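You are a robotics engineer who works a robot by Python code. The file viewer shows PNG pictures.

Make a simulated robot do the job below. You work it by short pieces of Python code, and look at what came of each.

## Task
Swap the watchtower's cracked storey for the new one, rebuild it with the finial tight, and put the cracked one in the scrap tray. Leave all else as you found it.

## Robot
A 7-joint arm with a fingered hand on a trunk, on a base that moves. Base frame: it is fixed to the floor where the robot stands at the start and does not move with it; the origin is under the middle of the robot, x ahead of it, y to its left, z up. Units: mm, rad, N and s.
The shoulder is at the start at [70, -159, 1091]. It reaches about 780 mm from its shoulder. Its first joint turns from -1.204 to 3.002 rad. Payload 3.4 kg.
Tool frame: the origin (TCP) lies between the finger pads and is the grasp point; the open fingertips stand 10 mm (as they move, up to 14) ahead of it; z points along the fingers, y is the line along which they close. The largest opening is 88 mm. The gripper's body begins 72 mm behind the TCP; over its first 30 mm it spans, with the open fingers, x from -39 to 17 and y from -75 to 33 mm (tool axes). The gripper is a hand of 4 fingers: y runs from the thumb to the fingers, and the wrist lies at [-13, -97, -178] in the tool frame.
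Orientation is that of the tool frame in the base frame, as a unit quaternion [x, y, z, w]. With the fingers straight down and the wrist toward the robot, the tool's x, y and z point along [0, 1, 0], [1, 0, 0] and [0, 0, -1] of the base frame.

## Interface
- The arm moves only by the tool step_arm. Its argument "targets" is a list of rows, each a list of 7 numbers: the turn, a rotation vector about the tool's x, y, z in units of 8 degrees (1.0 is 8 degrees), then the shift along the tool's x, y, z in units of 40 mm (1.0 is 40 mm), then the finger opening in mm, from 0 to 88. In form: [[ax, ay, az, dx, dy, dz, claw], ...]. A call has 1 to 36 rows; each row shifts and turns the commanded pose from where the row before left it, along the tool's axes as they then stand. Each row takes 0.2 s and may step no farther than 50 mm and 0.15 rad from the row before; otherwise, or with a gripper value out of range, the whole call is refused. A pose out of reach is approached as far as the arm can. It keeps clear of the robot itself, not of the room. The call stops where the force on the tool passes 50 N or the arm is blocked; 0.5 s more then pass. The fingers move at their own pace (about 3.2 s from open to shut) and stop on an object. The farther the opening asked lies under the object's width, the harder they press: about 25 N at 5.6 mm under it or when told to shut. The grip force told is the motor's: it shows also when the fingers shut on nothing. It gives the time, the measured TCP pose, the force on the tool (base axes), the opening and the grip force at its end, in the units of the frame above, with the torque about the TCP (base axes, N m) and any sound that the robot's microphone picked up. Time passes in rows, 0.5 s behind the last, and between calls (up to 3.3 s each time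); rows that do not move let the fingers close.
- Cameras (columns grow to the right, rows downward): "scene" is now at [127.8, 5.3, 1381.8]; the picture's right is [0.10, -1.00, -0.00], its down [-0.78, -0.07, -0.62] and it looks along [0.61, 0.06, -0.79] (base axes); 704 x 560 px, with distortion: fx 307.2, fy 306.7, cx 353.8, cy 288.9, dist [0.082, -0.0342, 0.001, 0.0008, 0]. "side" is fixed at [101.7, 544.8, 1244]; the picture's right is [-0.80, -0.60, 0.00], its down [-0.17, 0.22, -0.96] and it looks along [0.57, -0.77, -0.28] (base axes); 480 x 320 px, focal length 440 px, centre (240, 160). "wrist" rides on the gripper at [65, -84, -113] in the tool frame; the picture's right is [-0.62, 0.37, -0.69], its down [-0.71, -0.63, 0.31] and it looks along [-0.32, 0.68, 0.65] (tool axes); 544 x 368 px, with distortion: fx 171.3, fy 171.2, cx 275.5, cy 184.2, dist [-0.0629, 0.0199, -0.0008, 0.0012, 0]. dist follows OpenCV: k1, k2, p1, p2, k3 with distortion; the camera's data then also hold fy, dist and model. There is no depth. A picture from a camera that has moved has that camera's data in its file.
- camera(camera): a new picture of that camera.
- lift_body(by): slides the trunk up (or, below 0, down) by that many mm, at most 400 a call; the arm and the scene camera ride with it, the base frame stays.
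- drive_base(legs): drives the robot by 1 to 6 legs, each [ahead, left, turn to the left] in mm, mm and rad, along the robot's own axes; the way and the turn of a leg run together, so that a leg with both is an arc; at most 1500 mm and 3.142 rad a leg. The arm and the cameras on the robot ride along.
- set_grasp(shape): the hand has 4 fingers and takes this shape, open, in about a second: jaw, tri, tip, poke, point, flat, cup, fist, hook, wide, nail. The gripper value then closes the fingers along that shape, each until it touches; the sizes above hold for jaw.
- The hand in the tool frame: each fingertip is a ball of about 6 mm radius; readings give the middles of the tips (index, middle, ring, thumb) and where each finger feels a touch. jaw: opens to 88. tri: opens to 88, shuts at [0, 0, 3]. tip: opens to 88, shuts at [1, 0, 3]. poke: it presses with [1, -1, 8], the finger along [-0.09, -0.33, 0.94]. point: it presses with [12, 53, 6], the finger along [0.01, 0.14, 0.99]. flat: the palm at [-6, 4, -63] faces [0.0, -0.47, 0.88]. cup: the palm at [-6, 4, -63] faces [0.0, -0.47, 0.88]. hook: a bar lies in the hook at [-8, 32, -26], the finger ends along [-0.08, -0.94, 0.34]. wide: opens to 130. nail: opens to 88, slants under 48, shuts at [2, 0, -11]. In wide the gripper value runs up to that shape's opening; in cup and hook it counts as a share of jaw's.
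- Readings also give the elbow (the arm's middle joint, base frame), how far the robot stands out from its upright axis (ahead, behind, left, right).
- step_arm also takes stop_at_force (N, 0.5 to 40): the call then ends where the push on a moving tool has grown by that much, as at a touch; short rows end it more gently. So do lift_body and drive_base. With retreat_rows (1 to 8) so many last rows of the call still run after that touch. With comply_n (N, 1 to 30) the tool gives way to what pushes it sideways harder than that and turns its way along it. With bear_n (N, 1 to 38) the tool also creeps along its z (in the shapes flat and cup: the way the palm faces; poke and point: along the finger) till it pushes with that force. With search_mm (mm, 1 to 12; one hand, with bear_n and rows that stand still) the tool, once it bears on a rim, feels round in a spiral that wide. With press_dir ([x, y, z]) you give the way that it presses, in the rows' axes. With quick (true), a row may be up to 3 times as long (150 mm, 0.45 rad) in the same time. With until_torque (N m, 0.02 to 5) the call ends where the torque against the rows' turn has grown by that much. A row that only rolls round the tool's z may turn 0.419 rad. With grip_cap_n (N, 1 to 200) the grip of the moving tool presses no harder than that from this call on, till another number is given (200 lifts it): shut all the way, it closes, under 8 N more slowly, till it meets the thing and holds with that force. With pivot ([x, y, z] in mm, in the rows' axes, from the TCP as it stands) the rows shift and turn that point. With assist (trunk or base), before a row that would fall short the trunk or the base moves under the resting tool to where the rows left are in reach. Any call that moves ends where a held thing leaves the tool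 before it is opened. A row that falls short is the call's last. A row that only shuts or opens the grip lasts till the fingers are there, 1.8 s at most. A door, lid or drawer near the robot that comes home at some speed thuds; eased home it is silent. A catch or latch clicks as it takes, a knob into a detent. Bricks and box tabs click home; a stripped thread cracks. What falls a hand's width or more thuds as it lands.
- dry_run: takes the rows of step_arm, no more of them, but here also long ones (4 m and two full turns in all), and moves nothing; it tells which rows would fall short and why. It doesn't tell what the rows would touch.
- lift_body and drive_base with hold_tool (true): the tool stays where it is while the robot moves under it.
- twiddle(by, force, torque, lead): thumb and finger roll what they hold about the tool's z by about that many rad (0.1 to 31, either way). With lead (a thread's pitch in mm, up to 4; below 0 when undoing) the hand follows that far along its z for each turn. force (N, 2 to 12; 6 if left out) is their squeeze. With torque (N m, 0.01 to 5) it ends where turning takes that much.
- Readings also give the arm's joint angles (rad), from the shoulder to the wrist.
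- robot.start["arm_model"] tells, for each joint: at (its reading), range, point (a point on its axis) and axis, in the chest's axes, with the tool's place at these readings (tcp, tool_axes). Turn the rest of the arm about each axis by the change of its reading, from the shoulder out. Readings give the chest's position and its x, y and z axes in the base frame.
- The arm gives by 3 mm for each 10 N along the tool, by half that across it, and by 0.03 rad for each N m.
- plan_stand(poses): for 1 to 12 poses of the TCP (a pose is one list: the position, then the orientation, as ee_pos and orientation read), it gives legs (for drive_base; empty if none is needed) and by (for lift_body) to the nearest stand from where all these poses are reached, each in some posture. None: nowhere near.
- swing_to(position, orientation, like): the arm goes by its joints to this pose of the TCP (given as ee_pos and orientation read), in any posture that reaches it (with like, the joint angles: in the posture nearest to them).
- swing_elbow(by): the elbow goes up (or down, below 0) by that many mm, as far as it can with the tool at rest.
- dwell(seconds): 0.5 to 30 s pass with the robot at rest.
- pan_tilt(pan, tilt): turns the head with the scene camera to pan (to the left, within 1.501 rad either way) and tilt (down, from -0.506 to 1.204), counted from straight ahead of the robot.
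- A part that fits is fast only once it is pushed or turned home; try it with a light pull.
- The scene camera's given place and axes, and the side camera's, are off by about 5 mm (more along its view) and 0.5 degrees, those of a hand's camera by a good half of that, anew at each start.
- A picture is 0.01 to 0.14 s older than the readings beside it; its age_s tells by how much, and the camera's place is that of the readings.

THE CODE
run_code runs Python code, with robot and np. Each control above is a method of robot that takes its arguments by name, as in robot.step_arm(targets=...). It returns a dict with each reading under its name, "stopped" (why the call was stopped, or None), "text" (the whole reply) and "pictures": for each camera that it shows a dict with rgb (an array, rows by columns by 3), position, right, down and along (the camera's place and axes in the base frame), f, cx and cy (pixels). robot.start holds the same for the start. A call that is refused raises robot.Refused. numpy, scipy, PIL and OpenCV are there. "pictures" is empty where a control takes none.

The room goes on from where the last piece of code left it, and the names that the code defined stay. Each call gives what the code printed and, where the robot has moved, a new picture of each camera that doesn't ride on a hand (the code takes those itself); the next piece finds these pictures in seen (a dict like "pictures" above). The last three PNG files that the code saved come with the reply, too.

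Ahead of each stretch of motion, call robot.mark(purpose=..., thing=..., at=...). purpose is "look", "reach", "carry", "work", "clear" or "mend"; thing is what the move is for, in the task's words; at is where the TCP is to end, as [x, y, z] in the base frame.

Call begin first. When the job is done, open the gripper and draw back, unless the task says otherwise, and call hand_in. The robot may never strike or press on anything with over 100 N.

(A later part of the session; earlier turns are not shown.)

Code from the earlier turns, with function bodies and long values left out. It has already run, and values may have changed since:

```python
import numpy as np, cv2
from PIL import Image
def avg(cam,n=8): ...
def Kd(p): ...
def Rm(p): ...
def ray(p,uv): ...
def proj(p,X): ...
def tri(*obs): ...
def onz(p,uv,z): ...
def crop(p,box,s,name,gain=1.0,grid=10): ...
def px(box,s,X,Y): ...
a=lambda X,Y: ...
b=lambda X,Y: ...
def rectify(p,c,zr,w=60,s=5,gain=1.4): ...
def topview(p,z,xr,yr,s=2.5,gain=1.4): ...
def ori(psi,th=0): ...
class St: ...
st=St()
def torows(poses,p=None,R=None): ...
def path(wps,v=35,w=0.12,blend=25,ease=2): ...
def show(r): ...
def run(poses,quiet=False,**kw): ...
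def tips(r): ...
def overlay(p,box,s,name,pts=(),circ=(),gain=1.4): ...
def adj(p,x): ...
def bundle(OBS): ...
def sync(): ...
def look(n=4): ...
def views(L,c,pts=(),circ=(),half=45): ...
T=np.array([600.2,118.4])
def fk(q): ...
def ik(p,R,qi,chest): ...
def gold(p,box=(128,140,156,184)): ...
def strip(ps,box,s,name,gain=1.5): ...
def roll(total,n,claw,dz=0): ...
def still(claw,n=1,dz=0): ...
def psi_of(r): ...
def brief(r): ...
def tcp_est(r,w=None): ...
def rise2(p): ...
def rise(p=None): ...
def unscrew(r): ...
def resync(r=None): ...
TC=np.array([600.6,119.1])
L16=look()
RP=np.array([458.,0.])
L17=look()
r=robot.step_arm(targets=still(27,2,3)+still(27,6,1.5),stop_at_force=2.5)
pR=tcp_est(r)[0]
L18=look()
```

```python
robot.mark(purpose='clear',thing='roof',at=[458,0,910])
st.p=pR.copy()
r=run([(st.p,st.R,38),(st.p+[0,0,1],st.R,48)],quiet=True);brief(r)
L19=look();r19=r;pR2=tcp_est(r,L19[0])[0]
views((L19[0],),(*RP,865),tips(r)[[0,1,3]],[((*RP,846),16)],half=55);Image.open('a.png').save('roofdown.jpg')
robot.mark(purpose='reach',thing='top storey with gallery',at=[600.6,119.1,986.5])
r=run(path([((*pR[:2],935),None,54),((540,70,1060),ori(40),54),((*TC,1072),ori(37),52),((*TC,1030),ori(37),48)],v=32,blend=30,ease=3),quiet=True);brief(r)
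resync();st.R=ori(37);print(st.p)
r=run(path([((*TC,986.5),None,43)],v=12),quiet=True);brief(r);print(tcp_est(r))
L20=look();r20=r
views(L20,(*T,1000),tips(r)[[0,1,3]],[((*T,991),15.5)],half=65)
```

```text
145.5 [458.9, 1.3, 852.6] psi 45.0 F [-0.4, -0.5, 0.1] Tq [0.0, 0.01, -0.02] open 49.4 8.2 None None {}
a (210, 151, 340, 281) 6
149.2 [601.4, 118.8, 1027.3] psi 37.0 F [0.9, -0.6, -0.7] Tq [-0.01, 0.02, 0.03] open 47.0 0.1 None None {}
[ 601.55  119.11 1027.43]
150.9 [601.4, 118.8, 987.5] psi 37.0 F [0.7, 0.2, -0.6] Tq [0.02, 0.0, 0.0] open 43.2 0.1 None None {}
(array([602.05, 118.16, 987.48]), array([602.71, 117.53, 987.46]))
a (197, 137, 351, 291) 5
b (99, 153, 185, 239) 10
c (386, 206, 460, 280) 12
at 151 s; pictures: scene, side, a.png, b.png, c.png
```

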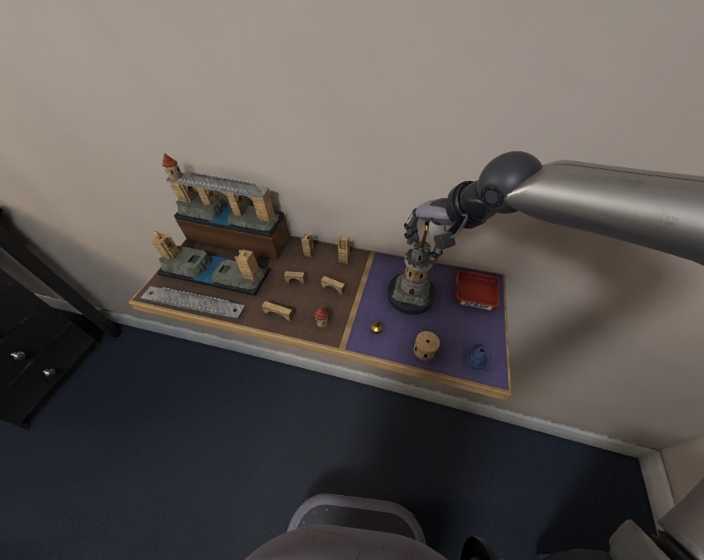

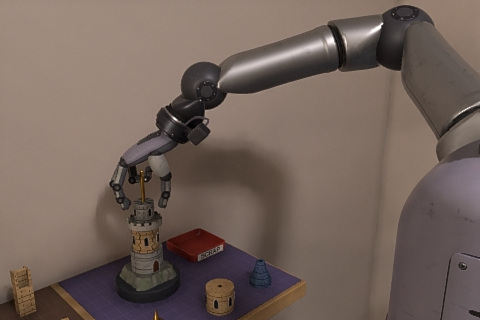

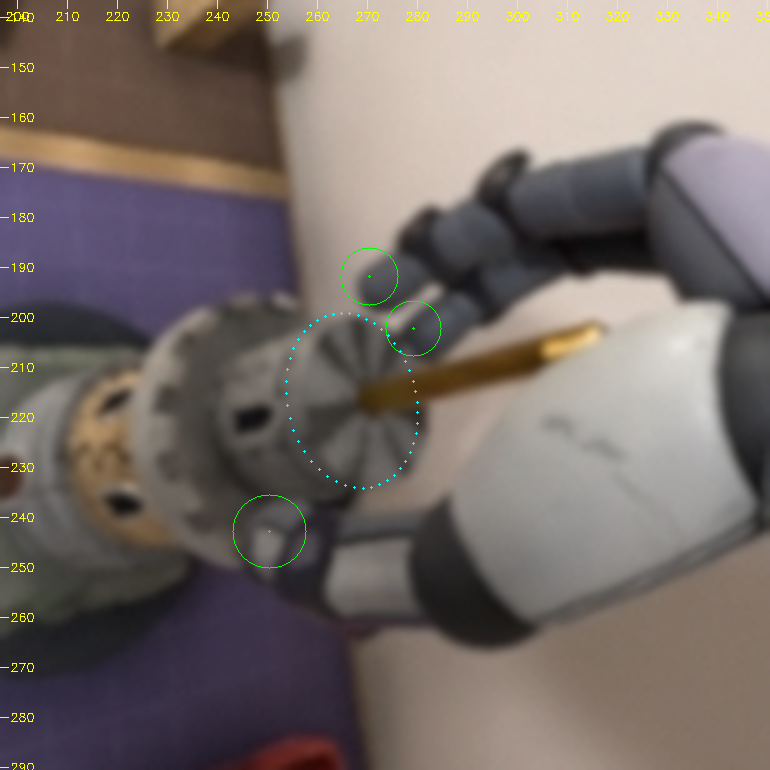

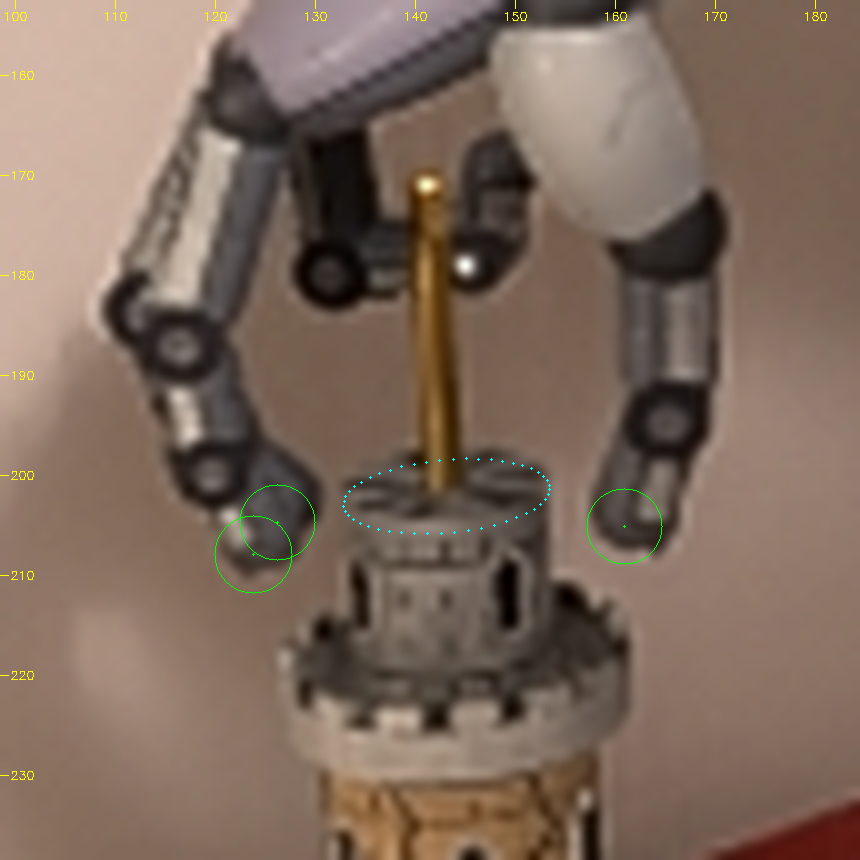

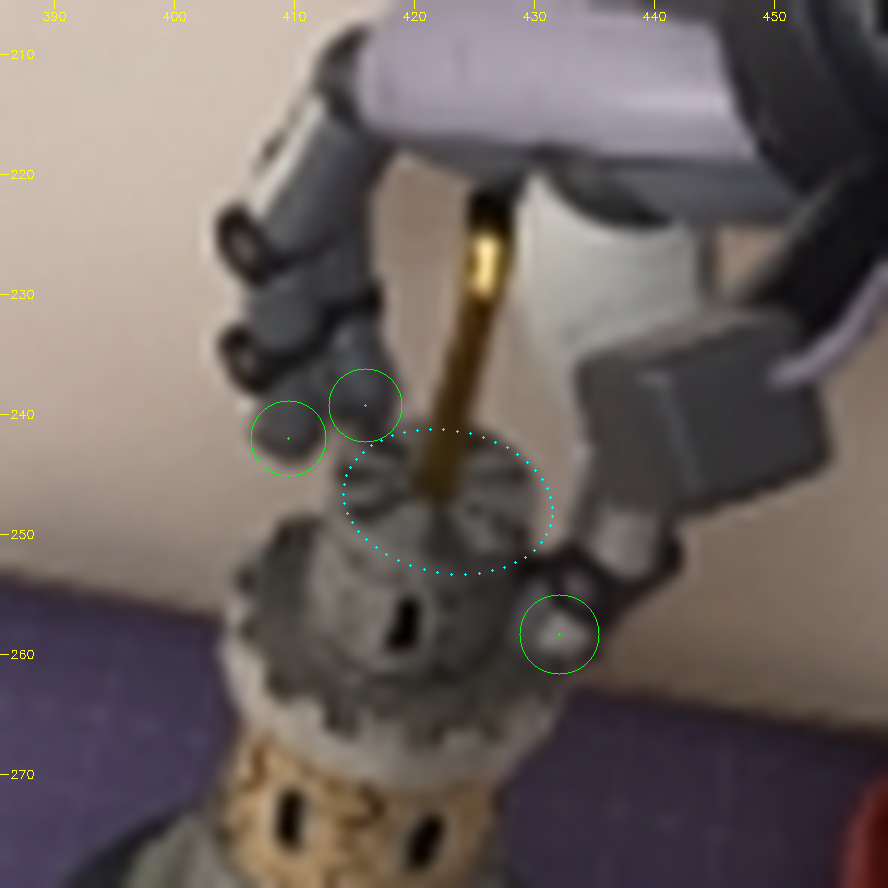

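```python
r=robot.step_arm(targets=still(38,1,2.5)+still(21,3));brief(r);print(r['fingertips'],tcp_est(r));st.g=21
L21=look();r21=r
GP=np.array([538.,15.])
robot.mark(purpose='carry',thing='top storey with gallery',at=[538,15,878])
r=robot.step_arm(targets=still(21,2,-3)+still(21,19,-5),stop_at_force=5);brief(r);print(tcp_est(r))
L22=look();r22=r
views(L22,(*T,1045),tips(r)[[0,1,3]],[((*T,991+101),15.5)],half=100)
```

```text
153.6 [600.4, 117.0, 984.8] psi 36.9 F [-0.24, -0.02, -0.07] Tq [0.0, -0.05, 0.0] open 24.6 7.5 [[7.3, 14.3, 3.2], [-5.2, 13.6, 3.2], None, [0.9, -14.0, 1.3]] None {}
[[7.3, 19.4, 4.1], [-7.1, 16.8, 3.3], [-20.6, -4.0, -55.2], [-0.4, -19.3, 1.9]] (array([601.45, 117.92, 985.03]), array([602.49, 118.85, 985.26]))
158.3 [598.4, 119.3, 1086.2] psi 37.0 F [-0.2, -0.1, -0.3] Tq [0.0, -0.01, 0.01] open 25.5 8.1 [[6.7, 15.1, 2.6], [-4.9, 13.7, 2.6], None, [1.2, -15.4, 1.8]] None {}
(array([ 598.6 ,  119.66, 1086.28]), array([ 598.8 ,  120.03, 1086.37]))
a (148, 131, 336, 319) 4
b (73, 101, 207, 235) 6
c (368, 163, 488, 283) 7
at 158 s; pictures: scene, side, a.png, b.png, c.png
```

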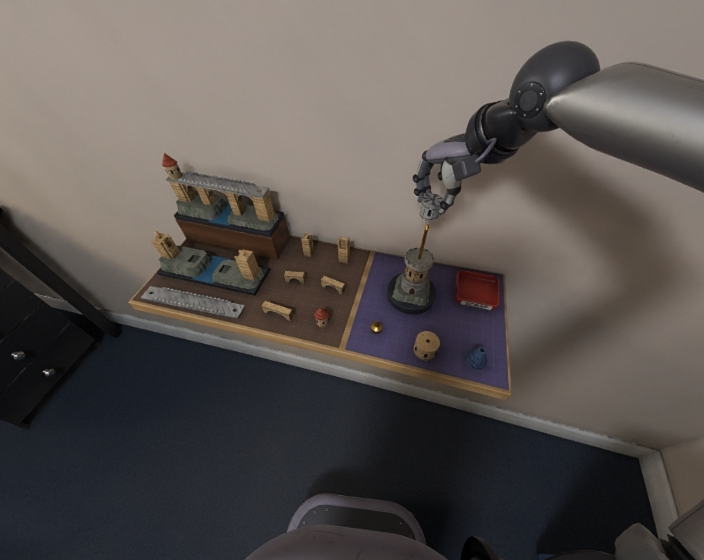

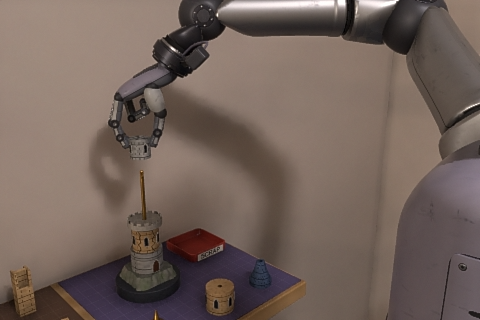

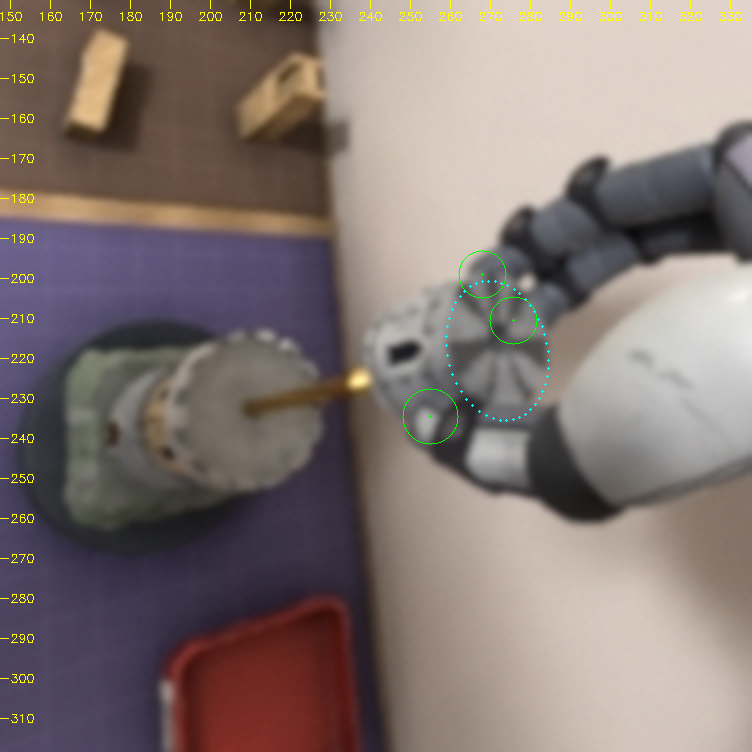

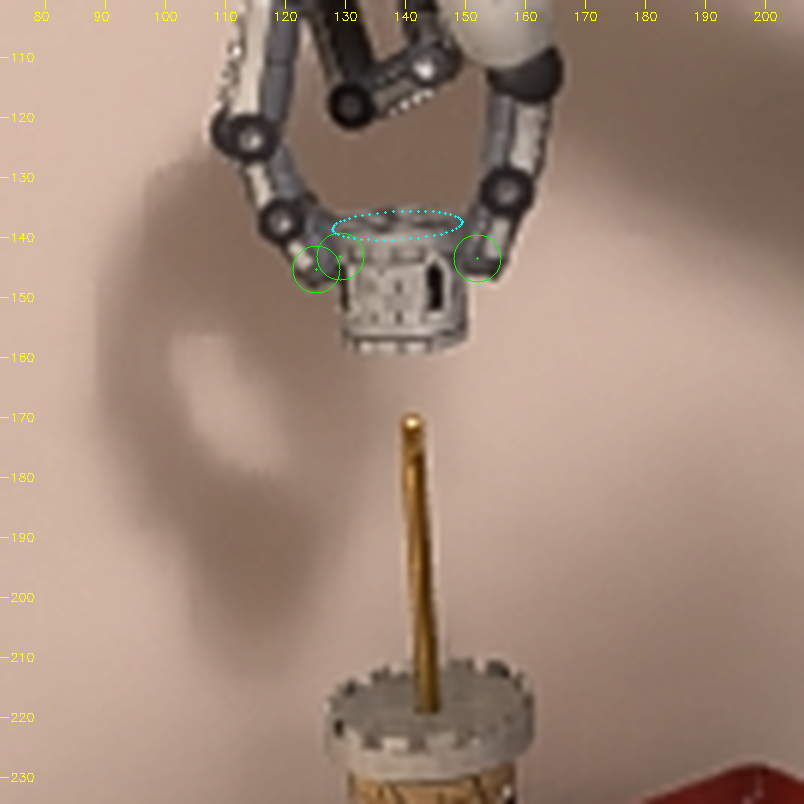

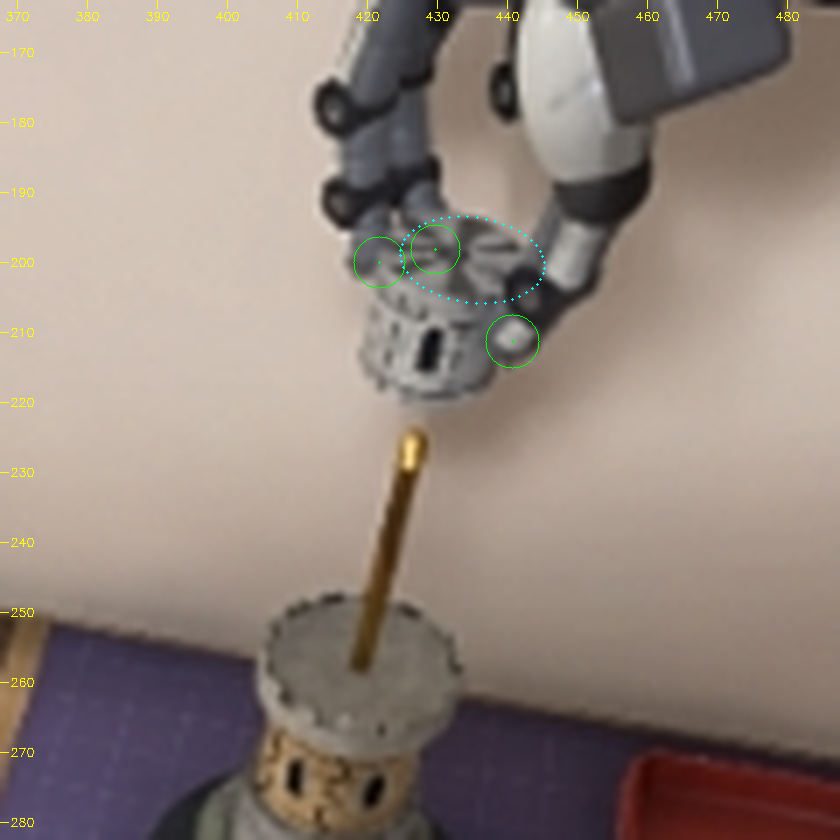

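```python
LP=np.array([535.,15.])
robot.mark(purpose='carry',thing='top storey',at=[535,15,868])
resync();st.R=ori(37)
r=run(path([((560,55,1080),None,None),((*LP,990),None,None),((*LP,880),None,None)],v=30,blend=40,ease=3),quiet=True);brief(r)
r=robot.step_arm(targets=still(21,2,3)+still(21,9,1.5),stop_at_force=2.0);brief(r);rL=r;pL=tcp_est(r)[0];print(pL)
L23=look()
views(L23[:2],(*LP,865),tips(r)[[0,1,3]],[((*LP,846),15.5)],half=55)
overlay(L23[1],(115,200,175,260),16,'c.png',[],[((*T,z),27) for z in(952,962)]+[((*T,914),21.5)])
```

```text
161.5 [536.8, 13.6, 880.3] psi 37.0 F [-0.5, 0.5, -0.8] Tq [0.0, 0.02, 0.01] open 25.2 7.5 [[6.7, 15.1, 3.1], [-5.3, 13.7, 3.2], None, [1.0, -14.3, 2.4]] None {}
163.9 [536.8, 13.5, 864.7] psi 37.0 F [0.2, 0.2, -0.4] Tq [0.0, 0.01, 0.01] open 25.3 7.8 [[6.9, 15.3, 3.5], [-4.6, 13.3, 3.1], None, [1.1, -14.6, 1.6]] stopped in row 10: the force on the tool changed by as much as was asked; the commanded pose now lies on the row's line, as far along as the tool got {}
[536.5   14.06 865.53]
a (203, 156, 325, 278) 7
b (186, 227, 252, 293) 13
at 164 s; pictures: scene, side, a.png, b.png, c.png
```

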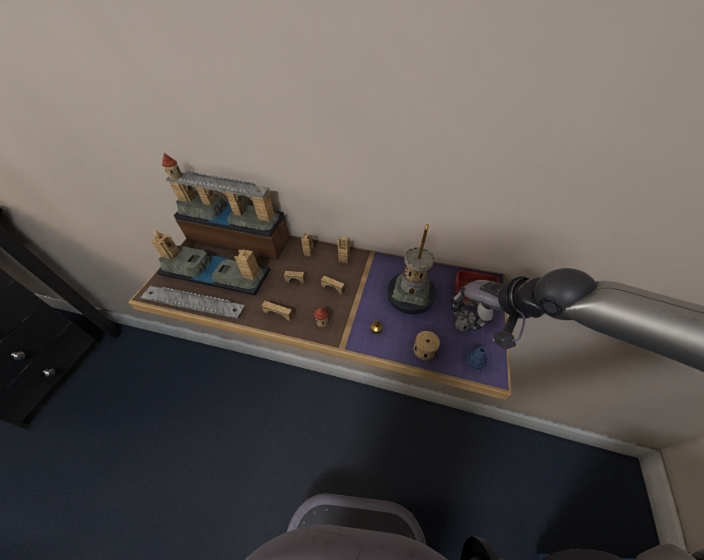

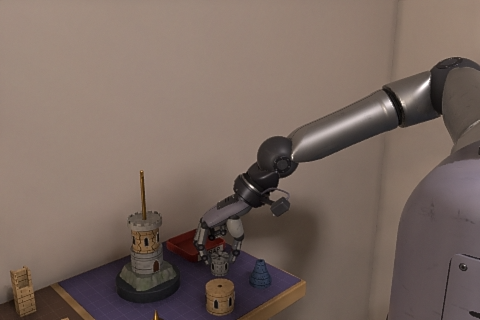

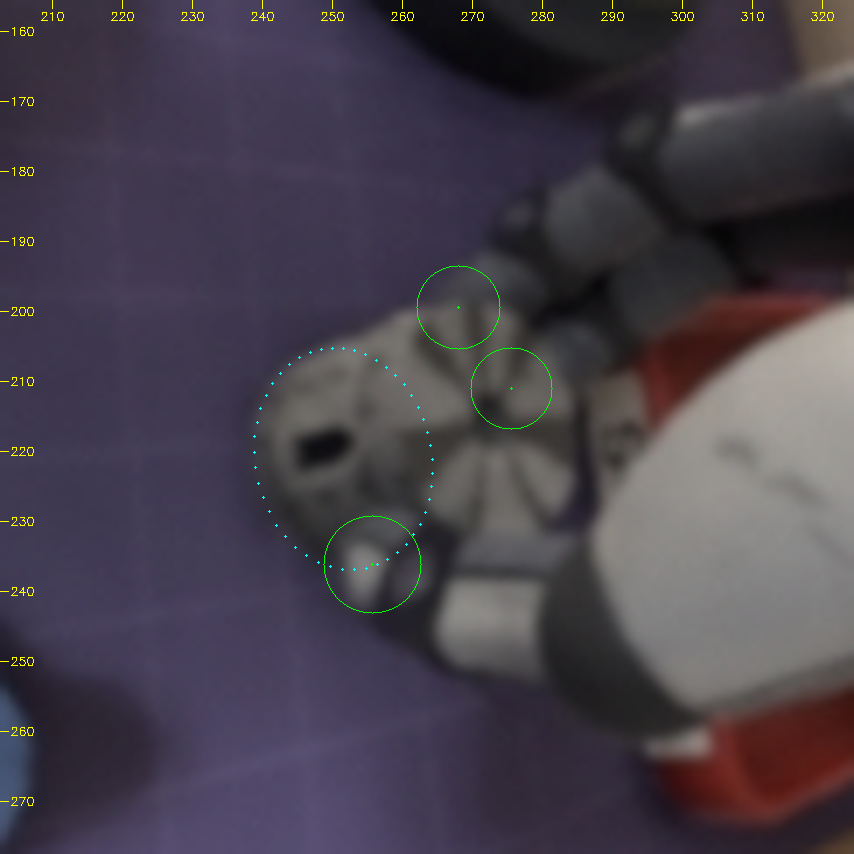

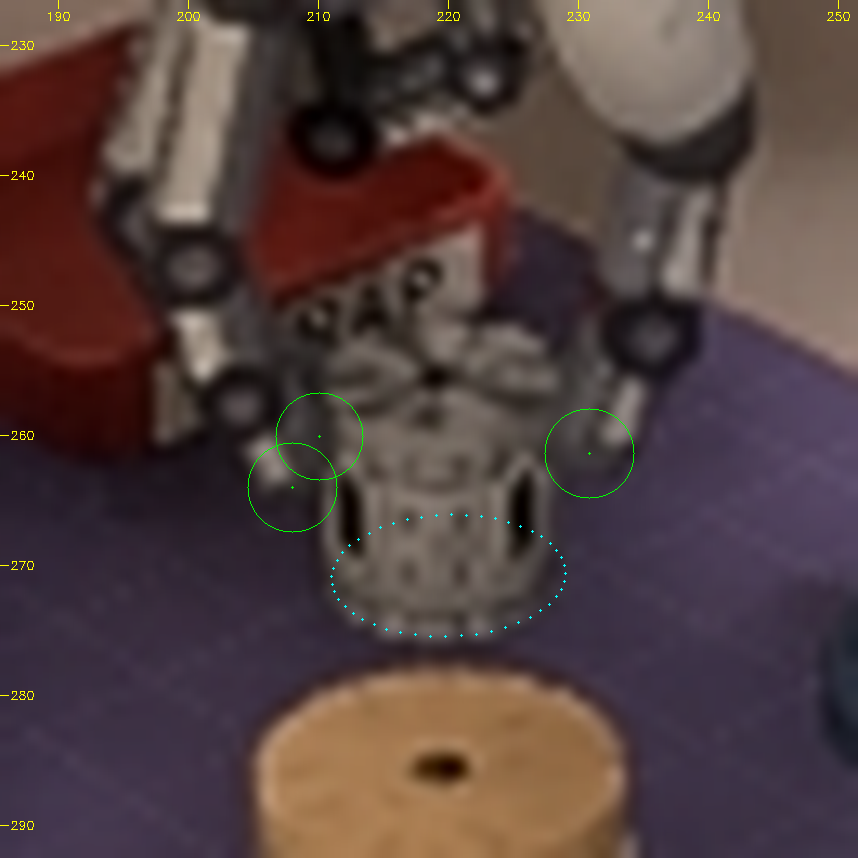

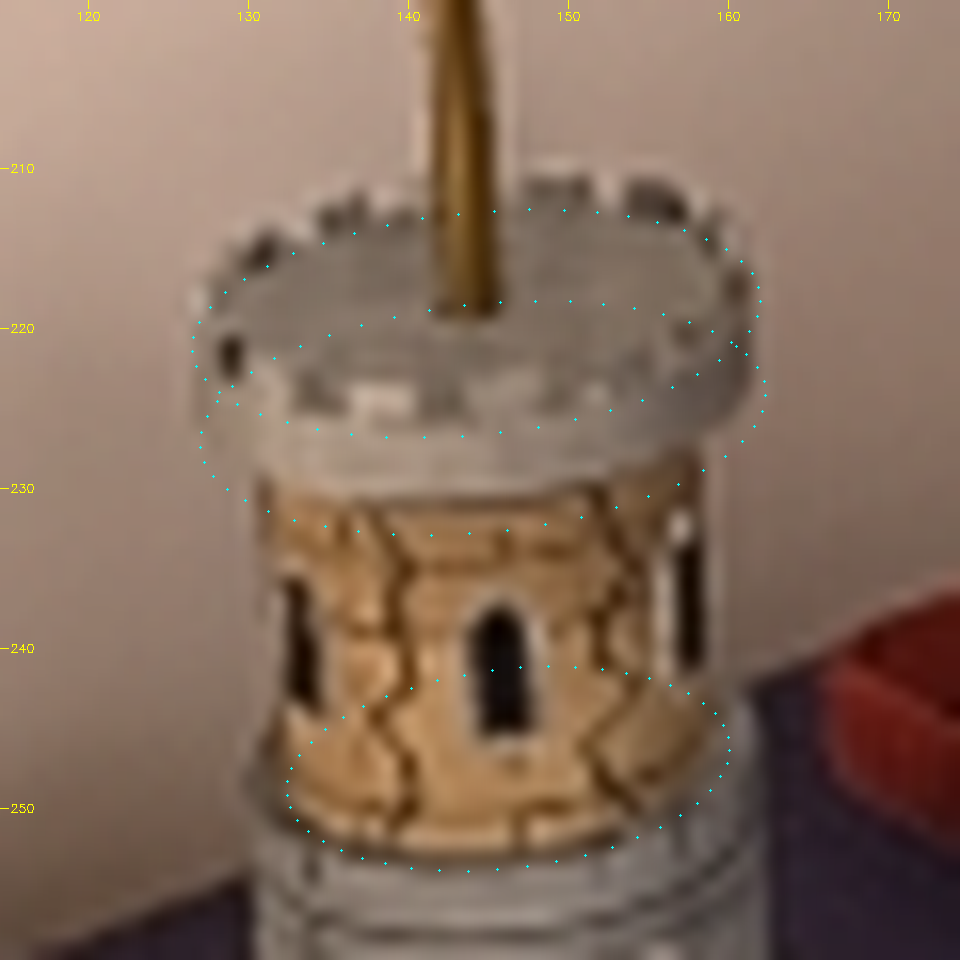

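```python
robot.mark(purpose='clear',thing='top storey',at=[536,14,910])
st.p=pL.copy();st.R=ori(37)
r=run([(st.p,st.R,42)],quiet=True);brief(r)
L24=look();r24=r;pL2=tcp_est(r,L24[0])[0];print(pL2)
def gp(c,R): return np.array(c,float)-R.apply([0,0,3.])
RG_=ori(37,20)
g=gp((*TC,960.3),RG_);print(g)
robot.mark(purpose='reach',thing='gallery',at=[float(x) for x in g])
r=run(path([((*pL[:2],915),None,50),((560,60,1050),RG_,66),((*g[:2],1072),None,66),((*g[:2],1000),None,66)],v=32,blend=30,ease=3),quiet=True);brief(r)
L25=look();r25=r;print(tcp_est(r,L25[0]))
views(L25,(*T,1010),tips(r)[[0,1,3]],[((*T,964),26.5)],half=80)
```

```text
165.2 [536.9, 13.6, 864.9] psi 37.0 F [-0.01, 0.25, -0.03] Tq [-0.03, 0.0, -0.01] open 41.2 0.1 None None {}
[536.6   14.11 865.68]
[601.22 118.28 963.12]
168.5 [599.8, 118.4, 1000.0] psi 36.9 F [0.2, -0.8, 0.7] Tq [0.0, -0.03, -0.01] open 64.7 0.1 None None {}
(array([599.9 , 118.21, 999.71]), array([599.99, 118.01, 999.42]))
a (178, 119, 364, 305) 4
b (89, 137, 195, 243) 8
c (378, 193, 470, 285) 9
at 168 s; pictures: scene, side, a.png, b.png, c.png
```

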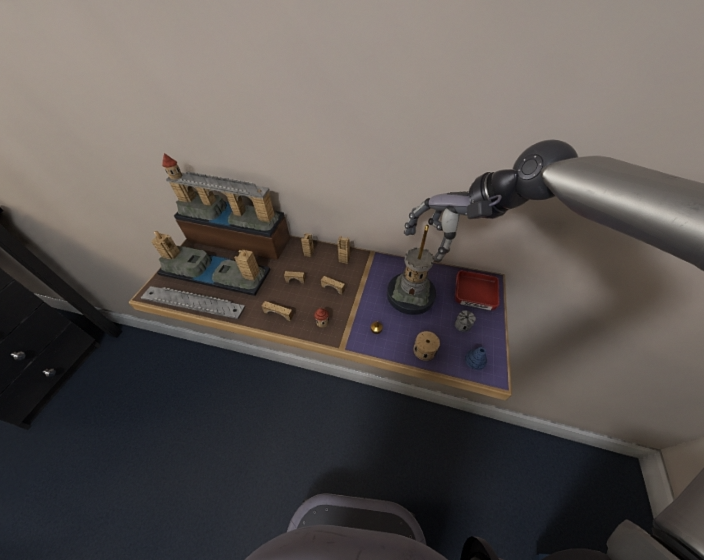

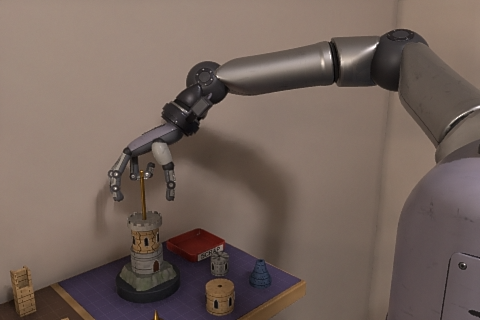

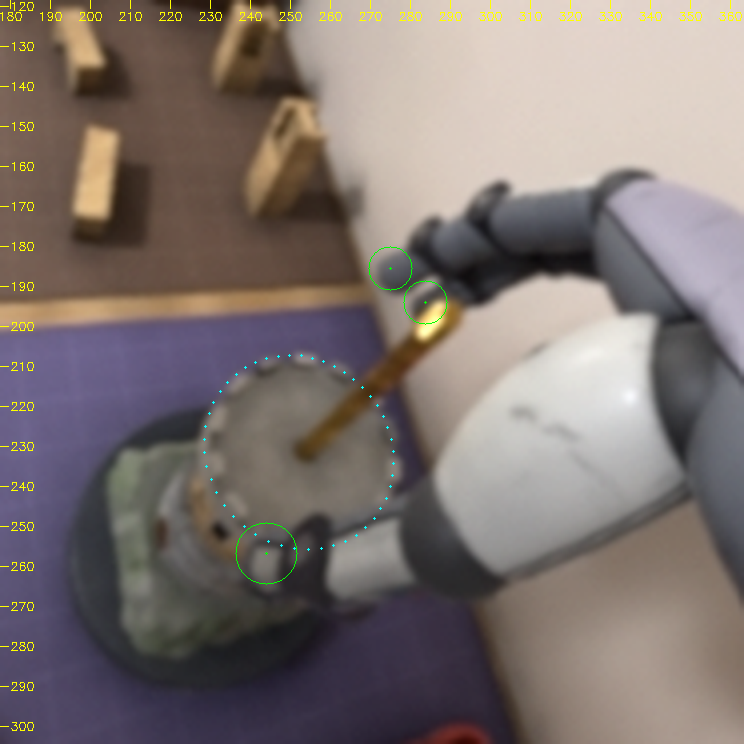

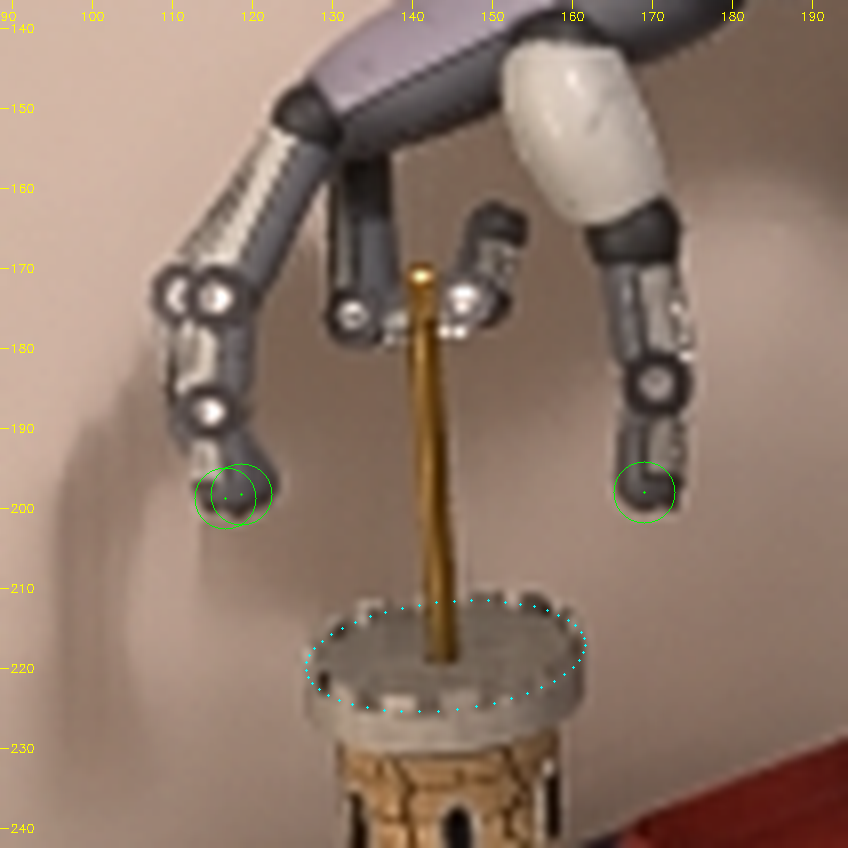

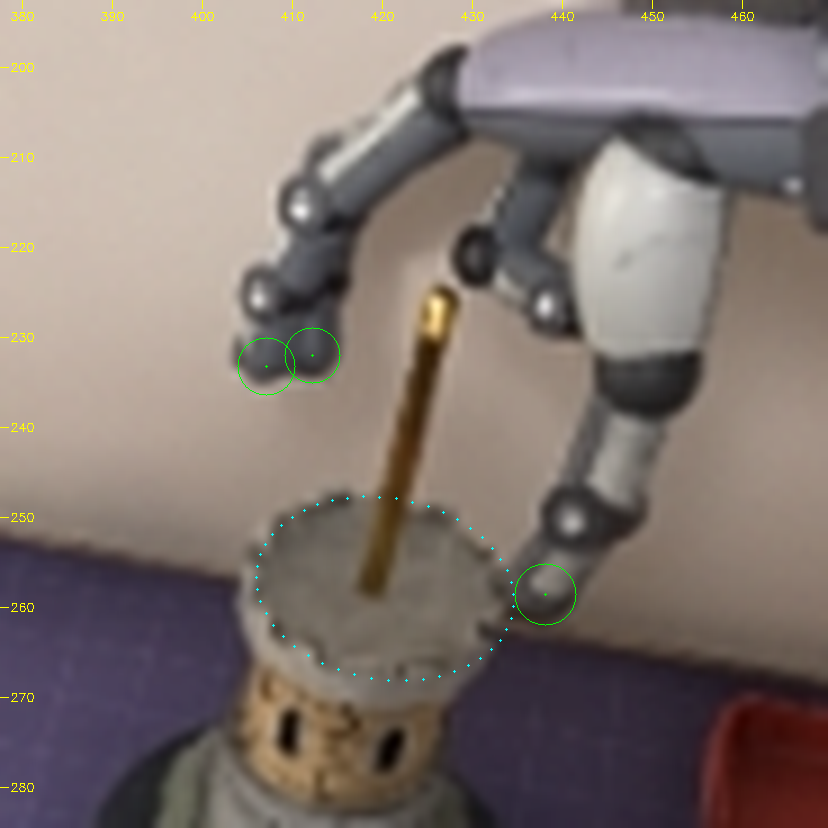

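```python
resync();st.R=RG_
r=run(path([((g[0],g[1]+.3,962.5),None,62)],v=5,ease=0),quiet=True,stop_at_force=3);brief(r)
L26=look();r26=r;print(tcp_est(r,L26[0]),tips(r))
views(L26,(*T,995),tips(r)[[0,1,3]],[((*T,964),26.5),((*T,956),26.5)],half=65)
```

```text
170.6 [603.2, 119.8, 963.1] psi 36.8 F [0.3, 1.1, 0.2] Tq [0.0, 0.01, -0.03] open 62.0 0.1 None None {}
(array([603.  , 119.11, 963.38]), array([602.81, 118.42, 963.67])) [[628.28 147.37 962.72]
 [636.28 137.68 958.03]
 [620.13  87.64 999.95]
 [572.07  97.47 961.01]]
a (194, 116, 366, 288) 5
b (100, 156, 186, 242) 10
c (387, 209, 459, 281) 12
at 171 s; pictures: scene, side, a.png, b.png, c.png
```

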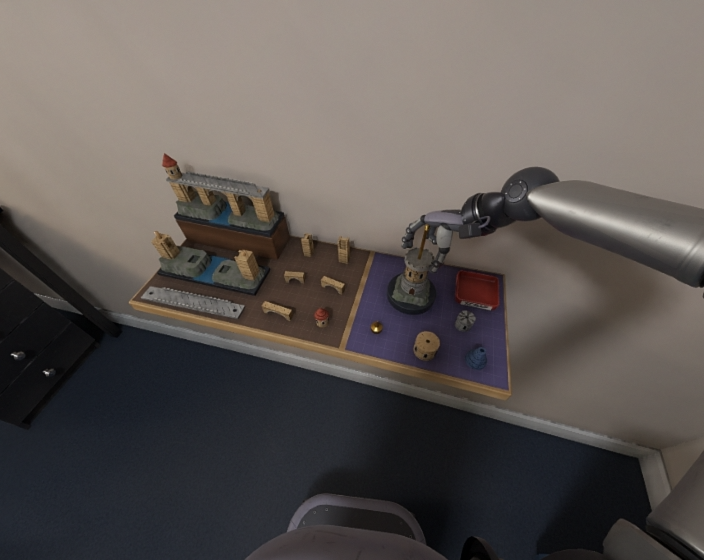

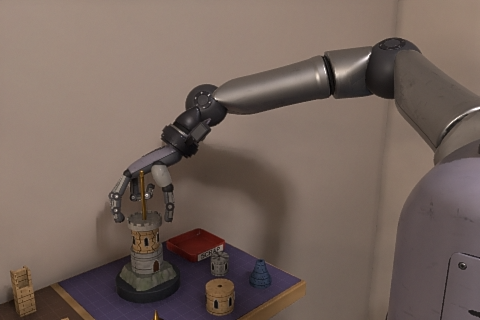

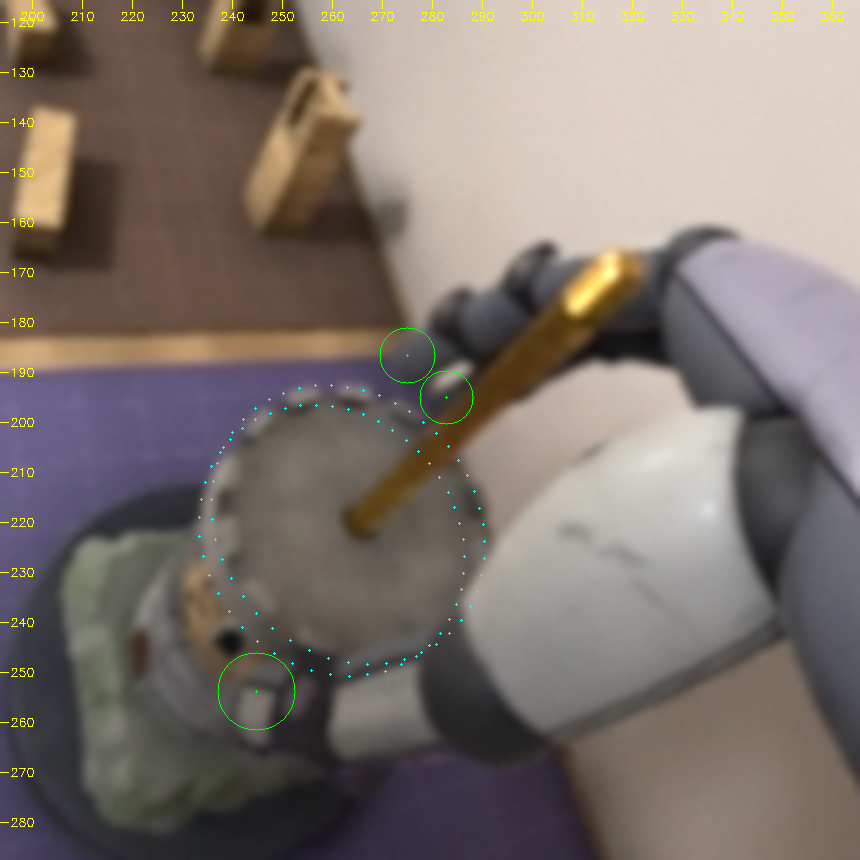

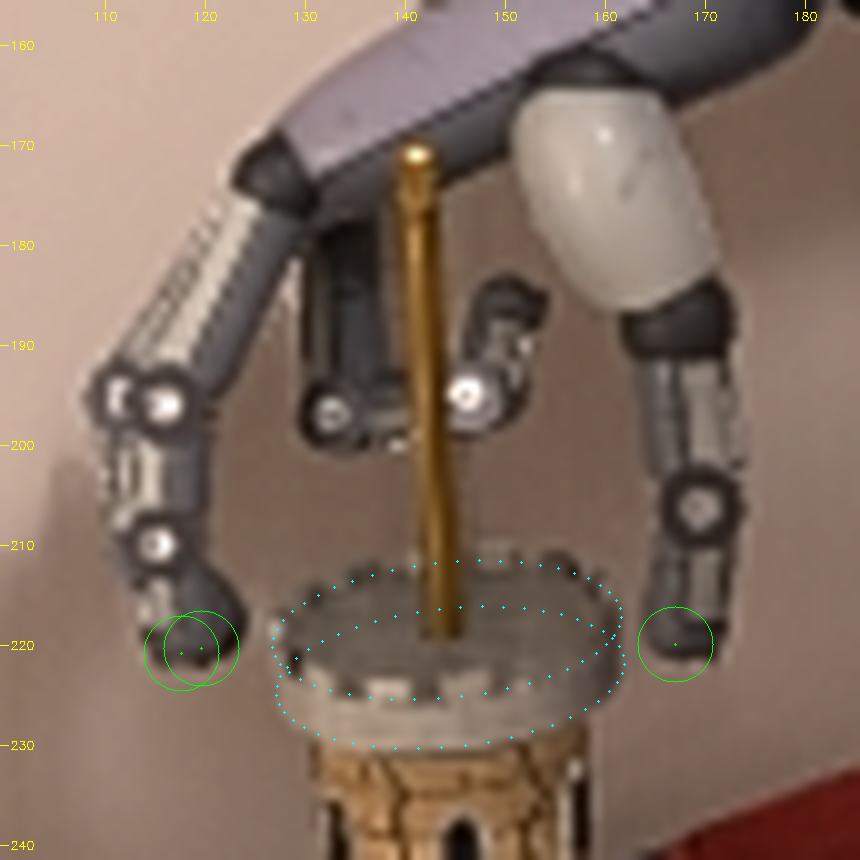

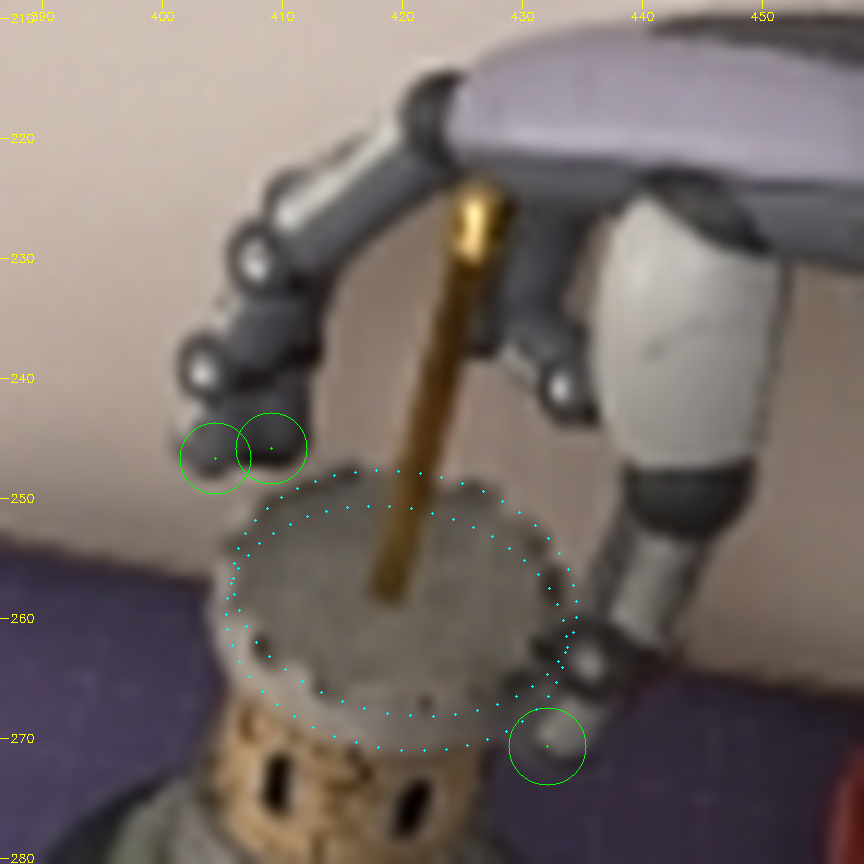

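```python
def wrow(d,claw,n=1):
    v=st.R.inv().apply(np.array(d,float))/40
    return [[0,0,0,float(v[0]),float(v[1]),float(v[2]),claw] for _ in range(n)]
r=robot.step_arm(targets=wrow((-1.1,-.4,-2),59)+still(42,3));brief(r);print(r['fingertips'],tcp_est(r));st.g=42
L27=look();r27=r
views(L27,(*T,970),tips(r)[[0,1,3]],[((*T,964),26.5),((*T,956),26.5)],half=55)
```

```text
172.4 [602.0, 118.4, 961.5] psi 36.8 F [-0.1, 0.28, 0.06] Tq [-0.02, 0.0, 0.01] open 47.0 7.6 [[7.4, 24.9, 4.1], [-7.2, 25.1, 3.0], None, [1.2, -27.5, 2.5]] None {}
[[8.1, 28.9, 2.9], [-7.2, 29.6, 2.3], [-21.0, -6.4, -52.6], [-0.4, -32.0, 1.9]] (array([601.54, 117.9 , 962.56]), array([601.07, 117.4 , 963.61]))
a (206, 150, 332, 276) 7
b (108, 178, 180, 250) 12
c (390, 225, 450, 285) 15
at 172 s; pictures: scene, side, a.png, b.png, c.png
```

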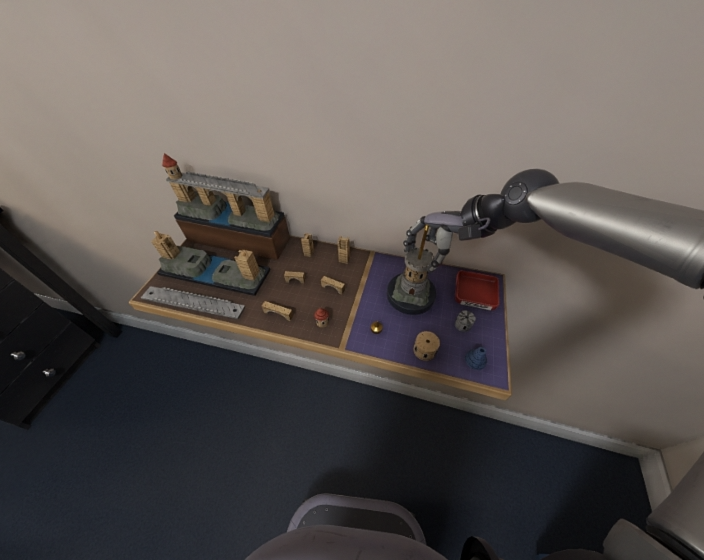

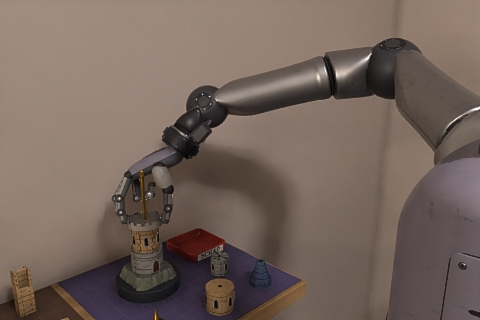

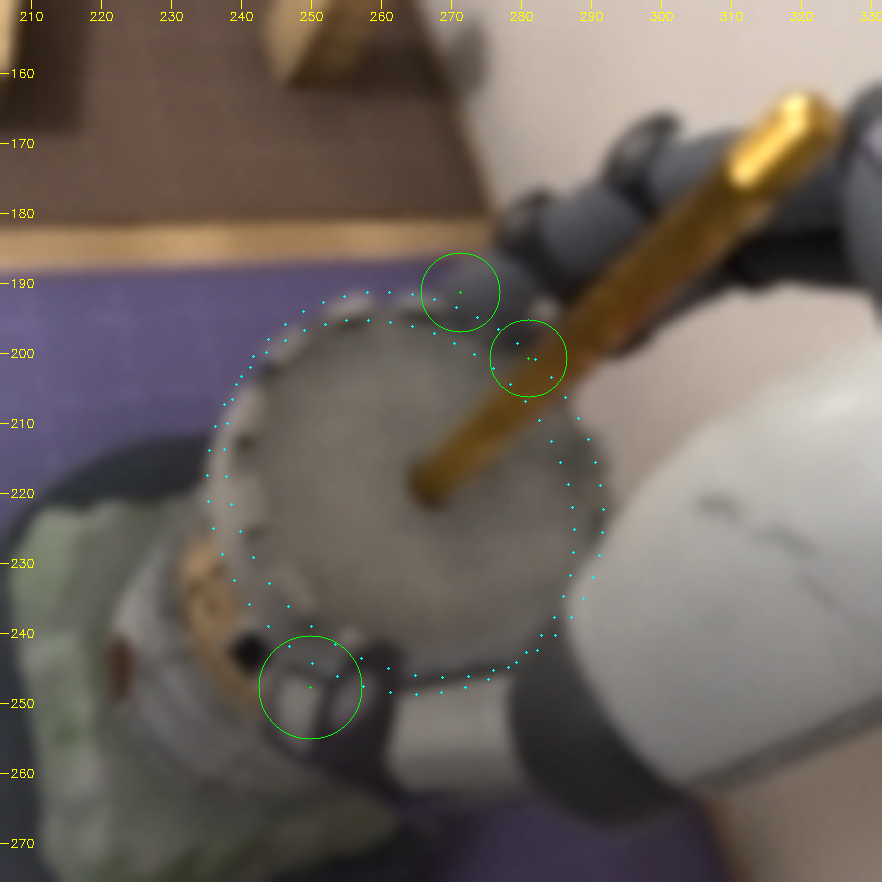

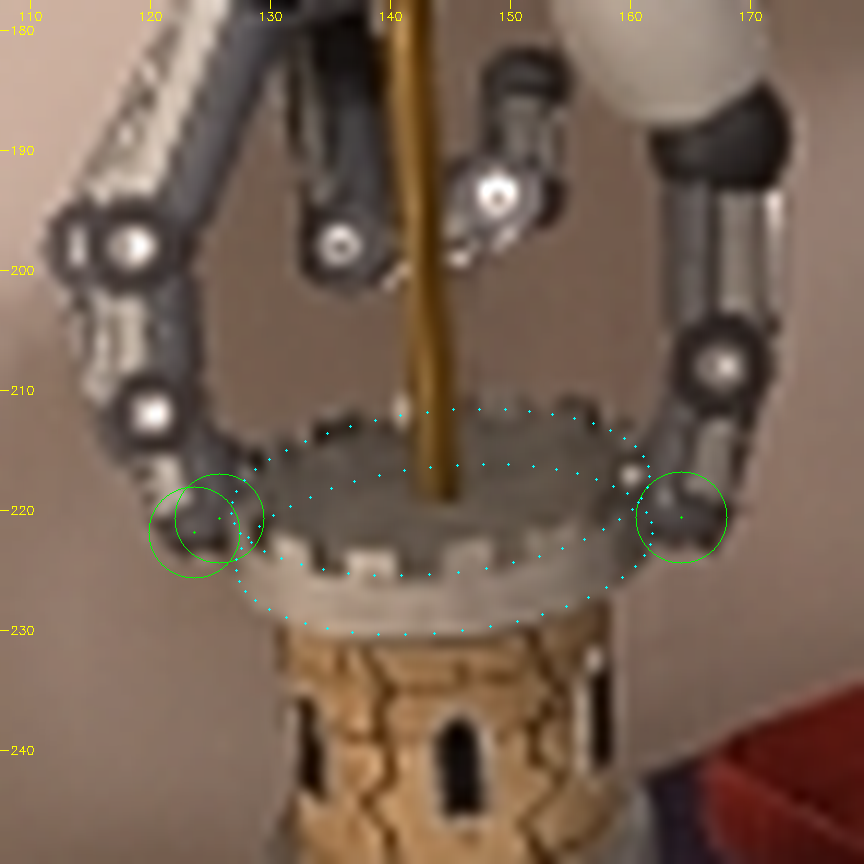

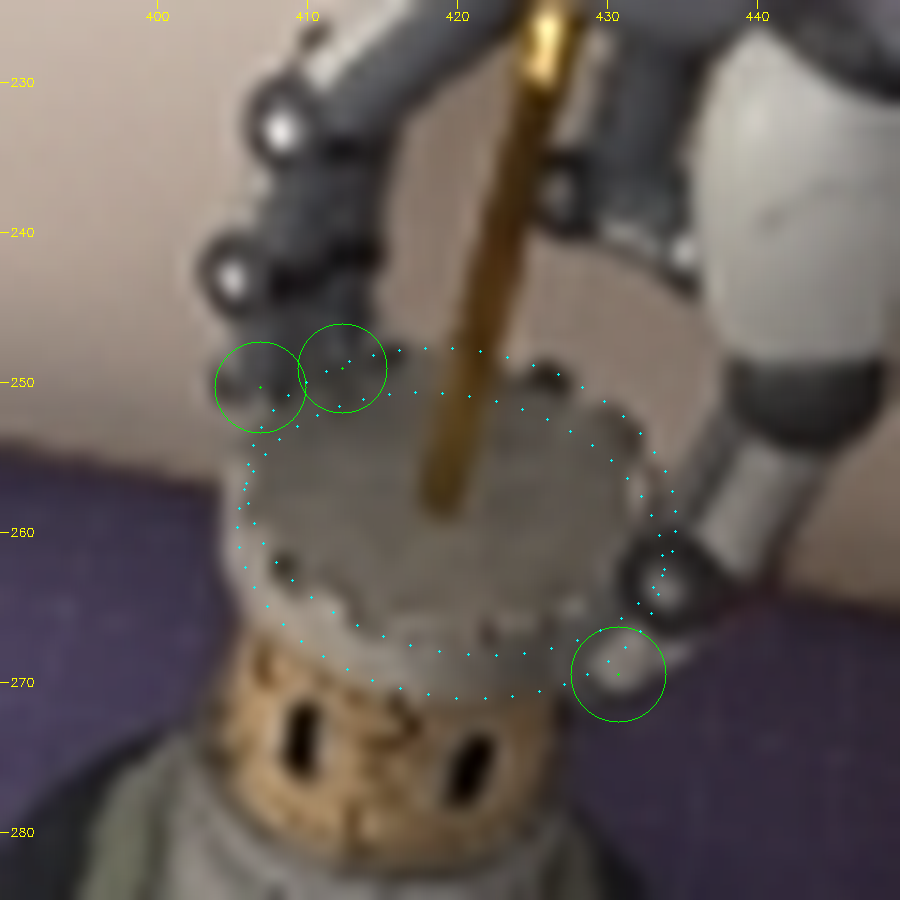

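```python
robot.mark(purpose='carry',thing='gallery',at=[537,13,878])
r=robot.step_arm(targets=wrow((0,0,3),42,2)+wrow((0,0,4.9),42,19),stop_at_force=4);brief(r);print(tcp_est(r))
L28=look();r28=r
views(L28,(*T,1055),tips(r)[[0,1,3]],[((*T,964+99),26.5),((*T,956+99),26.5)],half=55)
```

```text
177.1 [600.2, 118.7, 1059.5] psi 36.8 F [-0.4, 0.7, -0.5] Tq [0.0, -0.02, -0.02] open 47.2 8.1 [[6.2, 25.6, 5.1], [-7.2, 25.1, 3.3], None, [2.9, -27.8, 3.1]] None {}
(array([ 601.31,  118.94, 1060.29]), array([ 602.42,  119.18, 1061.07]))
a (202, 161, 322, 281) 7
b (103, 125, 177, 199) 12
c (396, 184, 464, 252) 13
at 177 s; pictures: scene, side, a.png, b.png, c.png
```

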